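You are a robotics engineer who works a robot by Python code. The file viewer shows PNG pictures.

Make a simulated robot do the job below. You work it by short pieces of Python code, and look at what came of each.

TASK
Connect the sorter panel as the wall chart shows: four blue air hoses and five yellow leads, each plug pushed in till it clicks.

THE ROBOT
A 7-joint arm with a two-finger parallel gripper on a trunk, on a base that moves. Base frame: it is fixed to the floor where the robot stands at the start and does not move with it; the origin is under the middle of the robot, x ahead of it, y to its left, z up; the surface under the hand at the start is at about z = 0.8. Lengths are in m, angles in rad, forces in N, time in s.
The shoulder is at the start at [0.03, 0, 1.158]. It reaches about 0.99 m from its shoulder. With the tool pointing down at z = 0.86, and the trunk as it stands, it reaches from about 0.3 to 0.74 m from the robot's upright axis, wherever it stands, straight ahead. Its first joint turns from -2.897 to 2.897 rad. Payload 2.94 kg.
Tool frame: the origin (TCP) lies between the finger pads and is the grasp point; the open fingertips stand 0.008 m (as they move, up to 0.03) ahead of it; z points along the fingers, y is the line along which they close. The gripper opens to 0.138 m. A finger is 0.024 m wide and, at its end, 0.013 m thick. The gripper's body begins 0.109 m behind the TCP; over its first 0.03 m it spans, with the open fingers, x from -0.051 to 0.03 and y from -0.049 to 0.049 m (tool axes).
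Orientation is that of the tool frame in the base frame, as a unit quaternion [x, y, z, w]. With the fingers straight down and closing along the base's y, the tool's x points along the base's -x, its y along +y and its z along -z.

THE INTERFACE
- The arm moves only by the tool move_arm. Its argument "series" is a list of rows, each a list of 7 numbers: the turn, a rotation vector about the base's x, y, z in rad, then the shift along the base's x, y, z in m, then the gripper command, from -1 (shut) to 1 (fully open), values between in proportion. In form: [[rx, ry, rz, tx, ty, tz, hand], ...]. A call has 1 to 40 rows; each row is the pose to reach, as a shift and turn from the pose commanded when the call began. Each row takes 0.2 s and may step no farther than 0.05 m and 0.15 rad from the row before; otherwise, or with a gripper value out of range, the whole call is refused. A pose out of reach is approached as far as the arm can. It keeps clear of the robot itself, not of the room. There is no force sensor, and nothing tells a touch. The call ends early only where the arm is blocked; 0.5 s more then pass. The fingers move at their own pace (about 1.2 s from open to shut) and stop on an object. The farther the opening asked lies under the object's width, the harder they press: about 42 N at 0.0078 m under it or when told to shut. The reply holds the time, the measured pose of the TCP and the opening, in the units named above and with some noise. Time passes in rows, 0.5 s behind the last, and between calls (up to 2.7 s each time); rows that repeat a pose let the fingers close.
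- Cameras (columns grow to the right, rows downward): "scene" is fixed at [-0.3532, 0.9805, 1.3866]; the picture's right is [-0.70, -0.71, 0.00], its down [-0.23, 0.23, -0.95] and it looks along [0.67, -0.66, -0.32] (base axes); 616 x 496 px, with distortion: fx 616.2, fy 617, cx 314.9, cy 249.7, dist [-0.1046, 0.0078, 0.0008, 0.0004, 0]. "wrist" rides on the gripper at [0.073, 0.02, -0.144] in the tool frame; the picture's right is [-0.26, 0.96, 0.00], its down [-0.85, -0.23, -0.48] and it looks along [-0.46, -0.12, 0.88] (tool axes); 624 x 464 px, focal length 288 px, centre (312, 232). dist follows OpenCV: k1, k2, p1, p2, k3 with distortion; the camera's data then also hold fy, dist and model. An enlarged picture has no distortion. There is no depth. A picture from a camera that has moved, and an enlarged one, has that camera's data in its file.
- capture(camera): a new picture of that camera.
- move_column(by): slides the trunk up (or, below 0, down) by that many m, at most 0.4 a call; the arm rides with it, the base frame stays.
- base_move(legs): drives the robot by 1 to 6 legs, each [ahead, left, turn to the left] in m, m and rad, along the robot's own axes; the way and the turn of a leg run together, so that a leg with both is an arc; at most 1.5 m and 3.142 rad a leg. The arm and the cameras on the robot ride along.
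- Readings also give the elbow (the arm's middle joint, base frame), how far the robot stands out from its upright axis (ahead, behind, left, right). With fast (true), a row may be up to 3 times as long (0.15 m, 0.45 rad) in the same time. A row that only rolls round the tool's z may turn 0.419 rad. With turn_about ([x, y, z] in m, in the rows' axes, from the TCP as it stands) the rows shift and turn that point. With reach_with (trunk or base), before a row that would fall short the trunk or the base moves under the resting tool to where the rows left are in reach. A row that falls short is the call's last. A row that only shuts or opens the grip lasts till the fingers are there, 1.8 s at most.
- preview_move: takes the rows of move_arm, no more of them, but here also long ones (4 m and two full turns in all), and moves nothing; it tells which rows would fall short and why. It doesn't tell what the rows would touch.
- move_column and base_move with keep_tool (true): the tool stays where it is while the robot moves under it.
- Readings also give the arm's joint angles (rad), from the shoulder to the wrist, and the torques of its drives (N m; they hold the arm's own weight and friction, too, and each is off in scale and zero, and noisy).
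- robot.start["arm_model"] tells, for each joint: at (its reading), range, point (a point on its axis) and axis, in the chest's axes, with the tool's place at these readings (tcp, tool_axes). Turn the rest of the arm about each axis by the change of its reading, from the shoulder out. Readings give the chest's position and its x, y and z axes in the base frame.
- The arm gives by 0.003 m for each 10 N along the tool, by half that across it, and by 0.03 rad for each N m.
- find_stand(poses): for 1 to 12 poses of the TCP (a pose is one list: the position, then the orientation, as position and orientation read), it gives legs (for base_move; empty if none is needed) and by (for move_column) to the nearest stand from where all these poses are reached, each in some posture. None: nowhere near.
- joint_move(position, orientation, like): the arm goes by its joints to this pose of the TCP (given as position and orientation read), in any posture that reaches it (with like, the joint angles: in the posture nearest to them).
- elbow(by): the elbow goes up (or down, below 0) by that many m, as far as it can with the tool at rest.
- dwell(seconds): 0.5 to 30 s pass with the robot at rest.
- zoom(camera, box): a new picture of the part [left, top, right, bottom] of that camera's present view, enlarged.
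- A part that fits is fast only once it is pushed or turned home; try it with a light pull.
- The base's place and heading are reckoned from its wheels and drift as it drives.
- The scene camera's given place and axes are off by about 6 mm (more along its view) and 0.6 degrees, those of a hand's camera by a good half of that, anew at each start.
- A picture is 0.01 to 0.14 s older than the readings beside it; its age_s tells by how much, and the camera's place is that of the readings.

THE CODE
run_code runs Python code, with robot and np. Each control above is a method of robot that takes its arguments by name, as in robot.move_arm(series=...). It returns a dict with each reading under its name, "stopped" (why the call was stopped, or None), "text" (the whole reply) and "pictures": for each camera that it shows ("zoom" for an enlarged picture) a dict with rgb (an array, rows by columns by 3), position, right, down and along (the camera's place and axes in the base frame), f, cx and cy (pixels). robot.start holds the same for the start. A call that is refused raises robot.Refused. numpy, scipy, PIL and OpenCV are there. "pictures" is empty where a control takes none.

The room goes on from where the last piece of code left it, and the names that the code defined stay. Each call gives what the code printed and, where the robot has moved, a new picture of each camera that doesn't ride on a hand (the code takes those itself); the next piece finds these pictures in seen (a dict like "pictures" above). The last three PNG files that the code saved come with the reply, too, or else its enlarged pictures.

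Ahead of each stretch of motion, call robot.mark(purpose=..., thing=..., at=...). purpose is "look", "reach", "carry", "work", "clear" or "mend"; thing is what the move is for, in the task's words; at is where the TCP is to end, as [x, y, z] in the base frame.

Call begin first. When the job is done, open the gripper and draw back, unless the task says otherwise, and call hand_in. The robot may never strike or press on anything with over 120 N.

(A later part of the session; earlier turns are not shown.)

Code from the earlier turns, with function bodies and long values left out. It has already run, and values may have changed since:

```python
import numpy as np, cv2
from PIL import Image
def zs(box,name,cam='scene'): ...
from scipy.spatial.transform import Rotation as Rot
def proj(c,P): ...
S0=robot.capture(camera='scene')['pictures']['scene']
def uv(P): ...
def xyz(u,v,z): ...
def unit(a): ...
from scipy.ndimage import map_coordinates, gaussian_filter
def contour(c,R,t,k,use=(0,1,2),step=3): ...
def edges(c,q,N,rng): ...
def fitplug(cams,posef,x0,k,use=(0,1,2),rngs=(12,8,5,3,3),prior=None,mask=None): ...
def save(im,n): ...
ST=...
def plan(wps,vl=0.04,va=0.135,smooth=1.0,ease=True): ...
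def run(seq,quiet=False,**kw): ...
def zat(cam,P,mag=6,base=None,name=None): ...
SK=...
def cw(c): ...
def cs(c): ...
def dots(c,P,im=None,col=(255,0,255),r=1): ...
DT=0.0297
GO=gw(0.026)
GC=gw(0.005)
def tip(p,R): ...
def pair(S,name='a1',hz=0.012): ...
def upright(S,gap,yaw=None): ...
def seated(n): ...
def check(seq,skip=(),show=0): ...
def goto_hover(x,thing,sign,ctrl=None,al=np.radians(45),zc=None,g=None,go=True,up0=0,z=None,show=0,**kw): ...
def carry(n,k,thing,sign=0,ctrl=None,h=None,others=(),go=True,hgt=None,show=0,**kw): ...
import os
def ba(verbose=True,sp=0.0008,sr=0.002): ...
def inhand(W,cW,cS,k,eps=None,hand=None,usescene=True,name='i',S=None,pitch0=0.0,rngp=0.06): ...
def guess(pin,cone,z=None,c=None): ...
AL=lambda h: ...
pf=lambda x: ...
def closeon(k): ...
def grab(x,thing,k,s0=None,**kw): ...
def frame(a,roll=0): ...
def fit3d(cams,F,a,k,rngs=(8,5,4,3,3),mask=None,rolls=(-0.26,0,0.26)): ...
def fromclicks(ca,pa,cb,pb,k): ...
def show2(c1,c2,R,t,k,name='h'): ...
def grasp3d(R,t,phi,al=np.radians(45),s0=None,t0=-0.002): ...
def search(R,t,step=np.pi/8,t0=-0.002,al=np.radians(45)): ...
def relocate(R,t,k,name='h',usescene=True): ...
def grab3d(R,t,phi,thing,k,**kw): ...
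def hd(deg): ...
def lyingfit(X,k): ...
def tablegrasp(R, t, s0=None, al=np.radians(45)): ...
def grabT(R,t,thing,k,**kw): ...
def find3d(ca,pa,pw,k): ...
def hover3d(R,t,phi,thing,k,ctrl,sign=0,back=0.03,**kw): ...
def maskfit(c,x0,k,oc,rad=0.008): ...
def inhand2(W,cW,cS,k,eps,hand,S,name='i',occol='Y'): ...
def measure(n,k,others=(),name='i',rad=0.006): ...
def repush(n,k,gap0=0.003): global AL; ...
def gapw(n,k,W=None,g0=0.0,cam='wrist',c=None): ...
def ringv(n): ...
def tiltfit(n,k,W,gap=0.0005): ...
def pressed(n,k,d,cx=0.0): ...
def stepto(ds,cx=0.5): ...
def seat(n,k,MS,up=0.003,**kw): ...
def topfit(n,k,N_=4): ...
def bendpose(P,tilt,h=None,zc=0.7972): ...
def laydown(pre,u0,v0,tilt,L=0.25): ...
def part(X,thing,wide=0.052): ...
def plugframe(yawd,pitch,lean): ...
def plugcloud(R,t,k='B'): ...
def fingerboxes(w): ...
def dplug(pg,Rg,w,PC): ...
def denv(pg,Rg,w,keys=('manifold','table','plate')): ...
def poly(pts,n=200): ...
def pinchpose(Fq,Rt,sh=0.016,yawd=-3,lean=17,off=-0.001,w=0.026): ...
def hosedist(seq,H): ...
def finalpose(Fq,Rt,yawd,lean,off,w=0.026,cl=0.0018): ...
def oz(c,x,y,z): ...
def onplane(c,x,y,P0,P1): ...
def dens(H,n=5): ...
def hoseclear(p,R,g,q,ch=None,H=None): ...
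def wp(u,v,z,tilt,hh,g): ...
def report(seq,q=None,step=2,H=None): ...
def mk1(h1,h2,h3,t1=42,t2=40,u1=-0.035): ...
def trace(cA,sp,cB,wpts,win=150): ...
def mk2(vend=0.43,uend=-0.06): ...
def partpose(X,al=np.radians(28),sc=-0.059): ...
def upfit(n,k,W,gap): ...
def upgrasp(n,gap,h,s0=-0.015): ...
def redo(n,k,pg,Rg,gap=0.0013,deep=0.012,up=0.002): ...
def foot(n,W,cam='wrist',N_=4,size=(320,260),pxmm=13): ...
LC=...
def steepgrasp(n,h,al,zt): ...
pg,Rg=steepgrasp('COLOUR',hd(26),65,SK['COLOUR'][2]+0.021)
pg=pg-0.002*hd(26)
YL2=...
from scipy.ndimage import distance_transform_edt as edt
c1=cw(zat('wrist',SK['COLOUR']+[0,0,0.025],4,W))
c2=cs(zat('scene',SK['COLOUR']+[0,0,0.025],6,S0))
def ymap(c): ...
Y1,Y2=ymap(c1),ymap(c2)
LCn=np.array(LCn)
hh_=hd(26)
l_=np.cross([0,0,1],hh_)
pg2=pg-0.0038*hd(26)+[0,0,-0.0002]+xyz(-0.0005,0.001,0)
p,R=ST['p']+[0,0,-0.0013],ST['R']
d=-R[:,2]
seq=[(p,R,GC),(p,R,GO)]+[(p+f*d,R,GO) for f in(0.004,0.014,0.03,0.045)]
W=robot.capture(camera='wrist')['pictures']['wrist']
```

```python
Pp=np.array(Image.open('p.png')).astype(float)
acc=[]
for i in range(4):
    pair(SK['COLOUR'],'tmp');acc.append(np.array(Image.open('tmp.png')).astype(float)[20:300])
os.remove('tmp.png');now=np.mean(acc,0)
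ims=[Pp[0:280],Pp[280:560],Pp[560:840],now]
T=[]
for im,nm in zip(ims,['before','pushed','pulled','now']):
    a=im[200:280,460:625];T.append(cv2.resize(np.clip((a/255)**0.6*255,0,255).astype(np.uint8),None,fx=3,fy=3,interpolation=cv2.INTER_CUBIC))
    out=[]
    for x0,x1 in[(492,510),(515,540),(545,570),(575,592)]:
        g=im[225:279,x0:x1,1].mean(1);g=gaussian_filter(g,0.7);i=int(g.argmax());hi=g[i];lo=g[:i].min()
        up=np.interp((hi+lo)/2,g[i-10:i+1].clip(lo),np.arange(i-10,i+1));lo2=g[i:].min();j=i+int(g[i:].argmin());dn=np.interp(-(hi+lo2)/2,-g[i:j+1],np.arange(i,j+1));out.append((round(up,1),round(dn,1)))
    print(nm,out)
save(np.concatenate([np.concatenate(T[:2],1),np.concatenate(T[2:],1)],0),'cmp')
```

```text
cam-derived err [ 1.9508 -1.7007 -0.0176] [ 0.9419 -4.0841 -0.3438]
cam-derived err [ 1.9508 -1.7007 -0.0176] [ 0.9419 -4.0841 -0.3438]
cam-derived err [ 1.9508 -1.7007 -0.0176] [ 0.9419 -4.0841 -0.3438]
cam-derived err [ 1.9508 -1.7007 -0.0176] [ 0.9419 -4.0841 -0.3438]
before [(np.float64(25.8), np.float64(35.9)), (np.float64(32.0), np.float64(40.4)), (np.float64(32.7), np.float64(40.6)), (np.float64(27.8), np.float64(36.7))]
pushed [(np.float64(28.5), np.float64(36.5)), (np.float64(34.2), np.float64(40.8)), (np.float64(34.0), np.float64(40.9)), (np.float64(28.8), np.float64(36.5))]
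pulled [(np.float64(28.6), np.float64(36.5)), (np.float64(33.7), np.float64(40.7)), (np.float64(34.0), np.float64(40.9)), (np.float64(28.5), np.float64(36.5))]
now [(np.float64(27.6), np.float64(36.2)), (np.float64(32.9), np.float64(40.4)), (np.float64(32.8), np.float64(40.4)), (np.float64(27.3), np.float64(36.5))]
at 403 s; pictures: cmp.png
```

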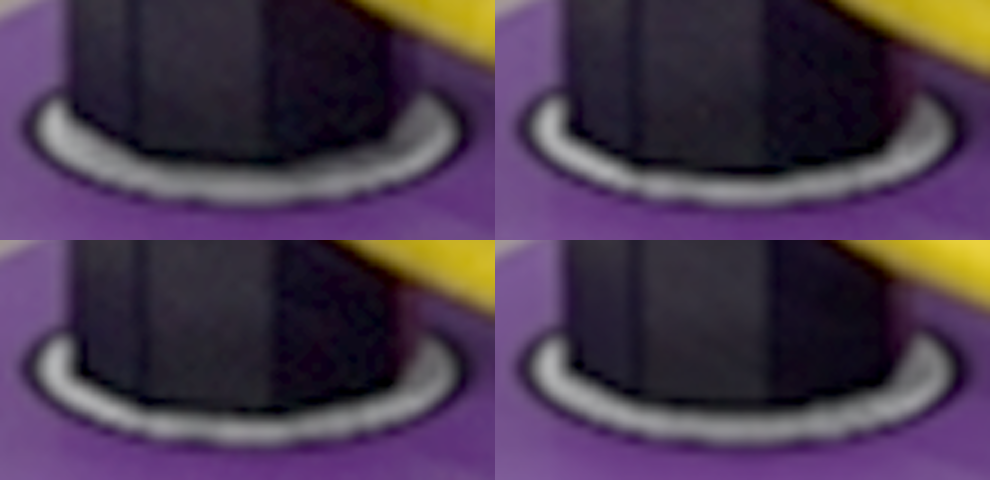

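```python
p,R=ST['p'],ST['R'];d=-R[:,2]
sq=plan([(p+0.06*d,R,GO),wp(-0.2,0.52,1.04,25,20,GO)],vl=0.035,smooth=1.0)
seq=[(a_,b_,(GO if uv(tip(a_,b_))[2]<0.99 else 1.0)) for a_,b_,c_ in sq]+[(sq[-1][0],sq[-1][1],1.0)]*2
print(hosedist(seq,YL2),[round(s[2],1) for s in seq])
if check(seq):
    robot.mark(purpose='clear',thing='hand away from the sorter panel',at=[float(v) for v in seq[-1][0]]);r=run(seq)
    W=robot.capture(camera='wrist')['pictures']['wrist']
    save(np.concatenate([np.concatenate([foot(n,W,'scene',size=(170,400),pxmm=7) for n in row],1) for row in(['OPEN','SHUT','EJECTOR','BLOW','BARRIER','COLOUR','VACUUM','STOP','LAMP'],'ABCD12345')],0),'f1')
    a_=zs([140,190,280,360],'t1','scene')['rgb'];b_=zs([262,195,392,305],'t2','scene')['rgb'];os.remove('t1.png');os.remove('t2.png')
    hmin=min(a_.shape[0],b_.shape[0]);save(np.concatenate([a_[:hmin],b_[:hmin]],1),'f2');save(W['rgb'],'w')
```

```text
[ 27.  47.  57.  52.  72.  90. 112. 127. 134. 134. 134.] [-0.6, -0.6, -0.6, 1.0, 1.0, 1.0, 1.0, 1.0, 1.0, 1.0, 1.0]
11 rows; max ik err mm 0.01 max dq 0.09 end q [-0.67  1.1  -1.54  1.96 -1.58 -1.5   1.26]
clear: finger-plugCOLOUR 40.0@0, finger-plugVACUUM 45.4@0, finger-rearY 69.4@0, finger-plugBARRIER 73.0@0
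every row is in reach
t 405.3 pos [ 0.5411 -0.0802  1.0674] err mm [-0.6142  0.7558  0.4827] rot mrad [ 3.8595 -2.7919  3.8797] w 0.138 
 q [-0.67   1.107 -1.548  1.96  -1.573 -1.508  1.257] tq [0.37, -11.18, -8.2, -5.54, 0.51, -0.26, 0.05] chest [0.0006 0.0001 1.2059]
at 405 s; pictures: scene, f1.png, f2.png, w.png
```

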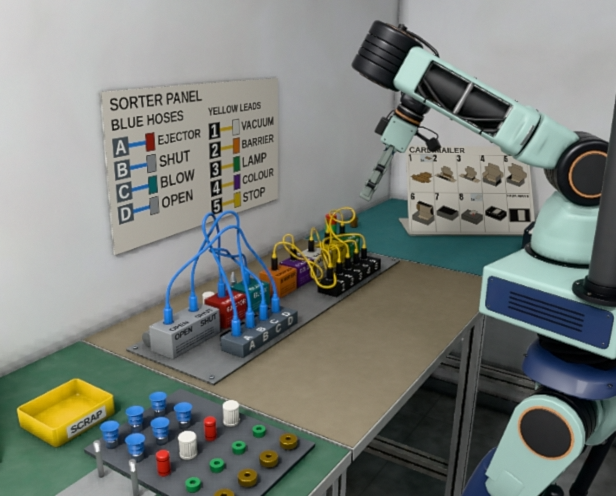

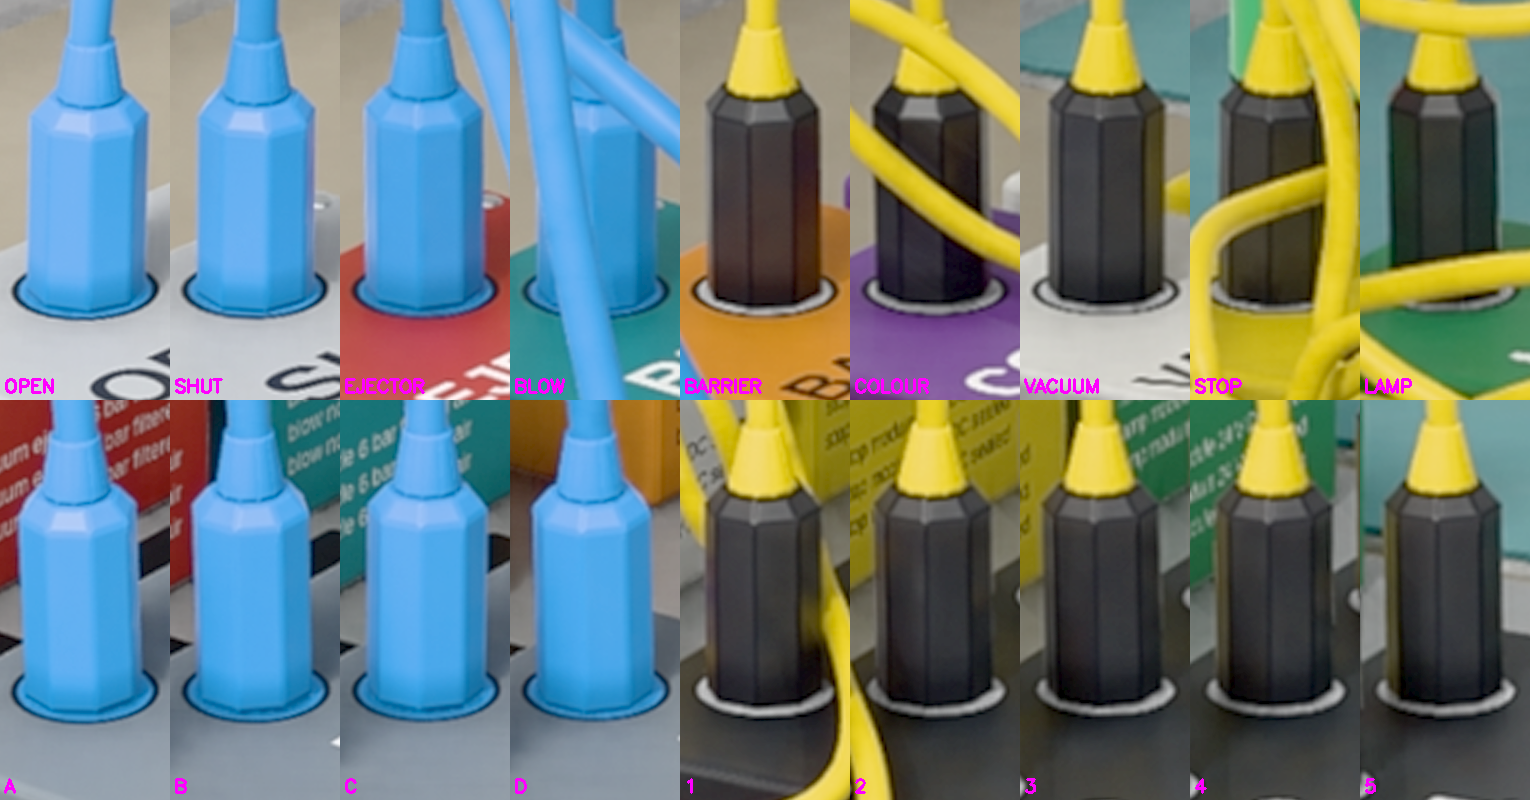

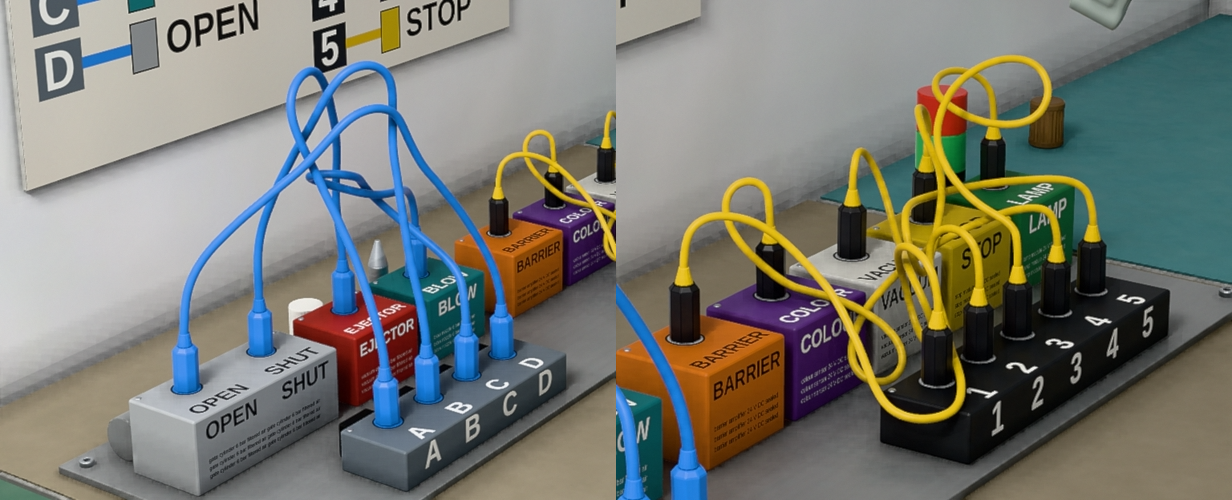

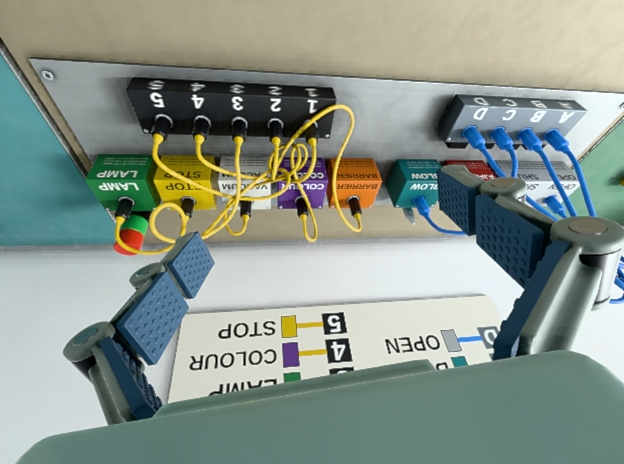

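```python
print([(n,round(float(gapw(n,'Y',W)[0]),2)) for n in ['BARRIER','COLOUR','VACUUM','STOP','LAMP']])
save(np.concatenate([foot(n,W,size=(250,464),pxmm=10) for n in ['BARRIER','COLOUR','VACUUM','STOP','LAMP']],1),'f1')
zs([95,70,290,260],'chart','scene')
s0=robot.start['pictures']['scene']['rgb'];s1=robot.capture(camera='scene')['pictures']['scene']['rgb']
save(np.concatenate([s0,s1],1),'cmp')
```

```text
[('BARRIER', 0.75), ('COLOUR', 1.25), ('VACUUM', -0.6), ('STOP', 0.5), ('LAMP', 0.75)]
at 405 s; pictures: f1.png, chart.png, cmp.png
```

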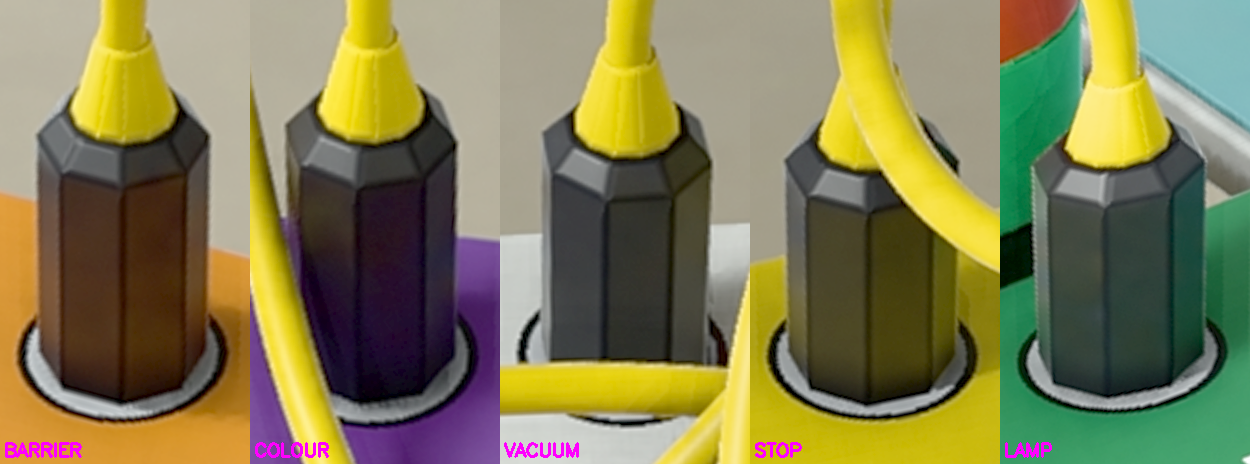

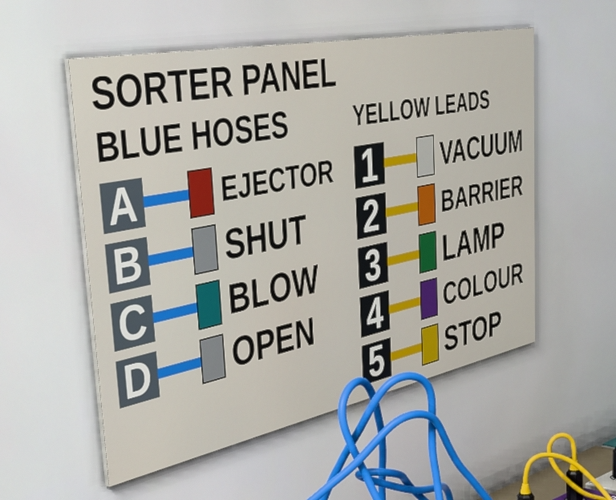

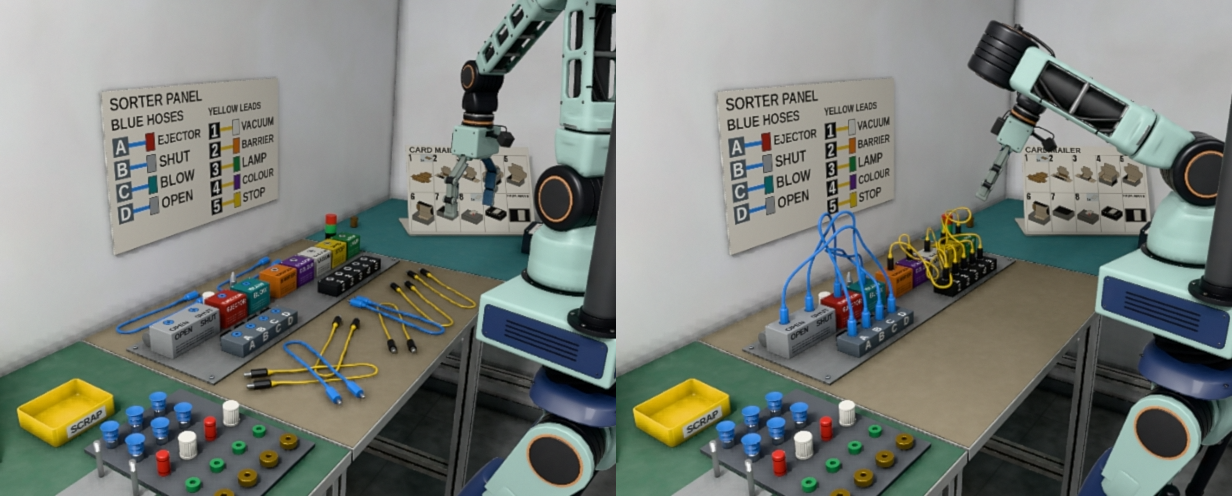

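```python
def avgz(cam,P,N_=6):
    cs_=[zat(cam,P,6,W if cam=='wrist' else S0) for i in range(N_)];c=dict(cs_[0]);c['rgb']=np.mean([x['rgb'] for x in cs_],0).round().astype(np.uint8);return cw(c) if cam=='wrist' else cs(c)
def ymask(c):
    im=c['rgb'].astype(float);m=(im[...,0]>90)&(im[...,1]>0.72*im[...,0])&(im[...,2]<0.42*im[...,1]);return m
def ringfix(c,n):
    S=SK[n];d=unit(np.r_[(c['position']-S)[:2],0]);a0=np.arctan2(d[1],d[0]);an=a0+np.linspace(-1.8,1.8,80);D=np.c_[np.cos(an),np.sin(an),0*an]
    g=np.sqrt(gaussian_filter(c['rgb'].astype(float),(0.6,0.6,0))).min(-1) if n!='VACUUM' else np.sqrt(gaussian_filter(c['rgb'].astype(float),(0.6,0.6,0))).mean(-1)
    qi=proj(c,S+D*0.0092);qo=proj(c,S+D*0.0100)
    f=lambda a,b:np.clip(map_coordinates(g,[qi[:,1]+b,qi[:,0]+a],order=1,mode='nearest')-map_coordinates(g,[qo[:,1]+b,qo[:,0]+a],order=1,mode='nearest'),-0.5,3).sum()
    a,b=max(((a,b) for a in np.arange(-16,16.1,1) for b in np.arange(-16,16.1,1)),key=lambda x:f(*x))
    a,b=max(((a+i,b+j) for i in np.arange(-1,1.01,0.1) for j in np.arange(-1,1.01,0.1)),key=lambda x:f(*x))
    c=dict(c);c['cx']+=a;c['cy']+=b;return c
T=[]
for n in ['BARRIER','COLOUR','VACUUM','STOP','LAMP','2','3','4','5']:
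    S=SK[n];c1=ringfix(avgz('wrist',S+[0,0,0.015]),n);c2=ringfix(avgz('scene',S+[0,0,0.015]),n);R0_,_=upright(S,0);best=None
    for yaw in (0,0.2,0.4,0.6):
        pf=lambda x:(Rot.from_rotvec([x[3],x[4],0]).as_matrix()@R0_@Rot.from_euler('x',x[5]).as_matrix(),S+np.array(x[:3]))
        x,e=fitplug([c1,c2],pf,[0,0,0.0005,0,0,yaw],'Y',use=(0,2),rngs=(4,3,2,2),prior=lambda x:np.r_[np.array(x[:3])/0.003,np.array(x[3:5])/0.1,(x[5]-yaw)/0.2])
        sc=0;R,t=pf(x)
        for c in(c1,c2):
            M,N,I=contour(c,R,t,'Y',(0,2));q=proj(c,M@R.T+t);ee,w=edges(c,q,N,3);sc+=(w*np.exp(-0.5*((ee-q)**2).sum(1))).sum()
        if best is None or sc>best[0]: best=(sc,x,e)
    x=best[1];print(n,'offset u,v,z mm',(uv(x[:3])*1e3).round(2),'tilt mrad',(x[3:5]*1e3).round(),'res %.2f'%best[2])
save(s1,'s')
```

```text
BARRIER offset u,v,z mm [ 0.21 -0.23  0.27] tilt mrad [-9. 12.] res 0.38
COLOUR offset u,v,z mm [0.62 0.09 0.51] tilt mrad [-3. 16.] res 0.51
VACUUM offset u,v,z mm [ 0.1  -0.26  0.08] tilt mrad [14. 15.] res 0.36
STOP offset u,v,z mm [-0.09  1.47 -0.84] tilt mrad [ -0. -40.] res 0.60
LAMP offset u,v,z mm [-0.23  1.37 -0.57] tilt mrad [-13. -17.] res 0.41
2 offset u,v,z mm [0.31 0.61 0.51] tilt mrad [ 2. -2.] res 0.50
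3 offset u,v,z mm [0.44 0.38 0.76] tilt mrad [-9.  3.] res 0.49
4 offset u,v,z mm [0.21 0.41 0.43] tilt mrad [ -7. -12.] res 0.50
5 offset u,v,z mm [0.16 0.35 0.5 ] tilt mrad [1. 3.] res 0.42
at 405 s; pictures: s.png
```

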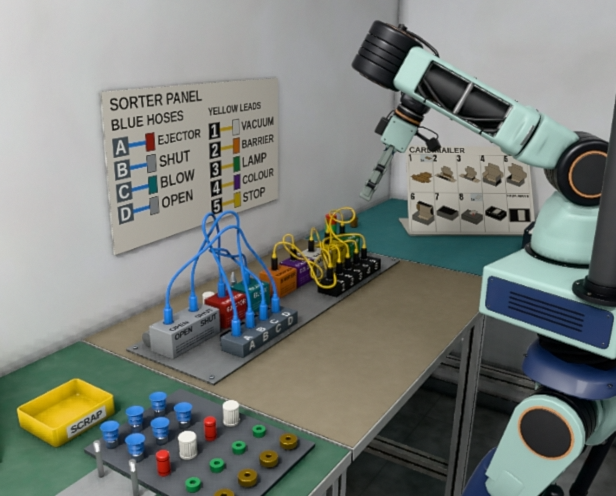

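Request:
hand_in()

```text
Handed in.
```

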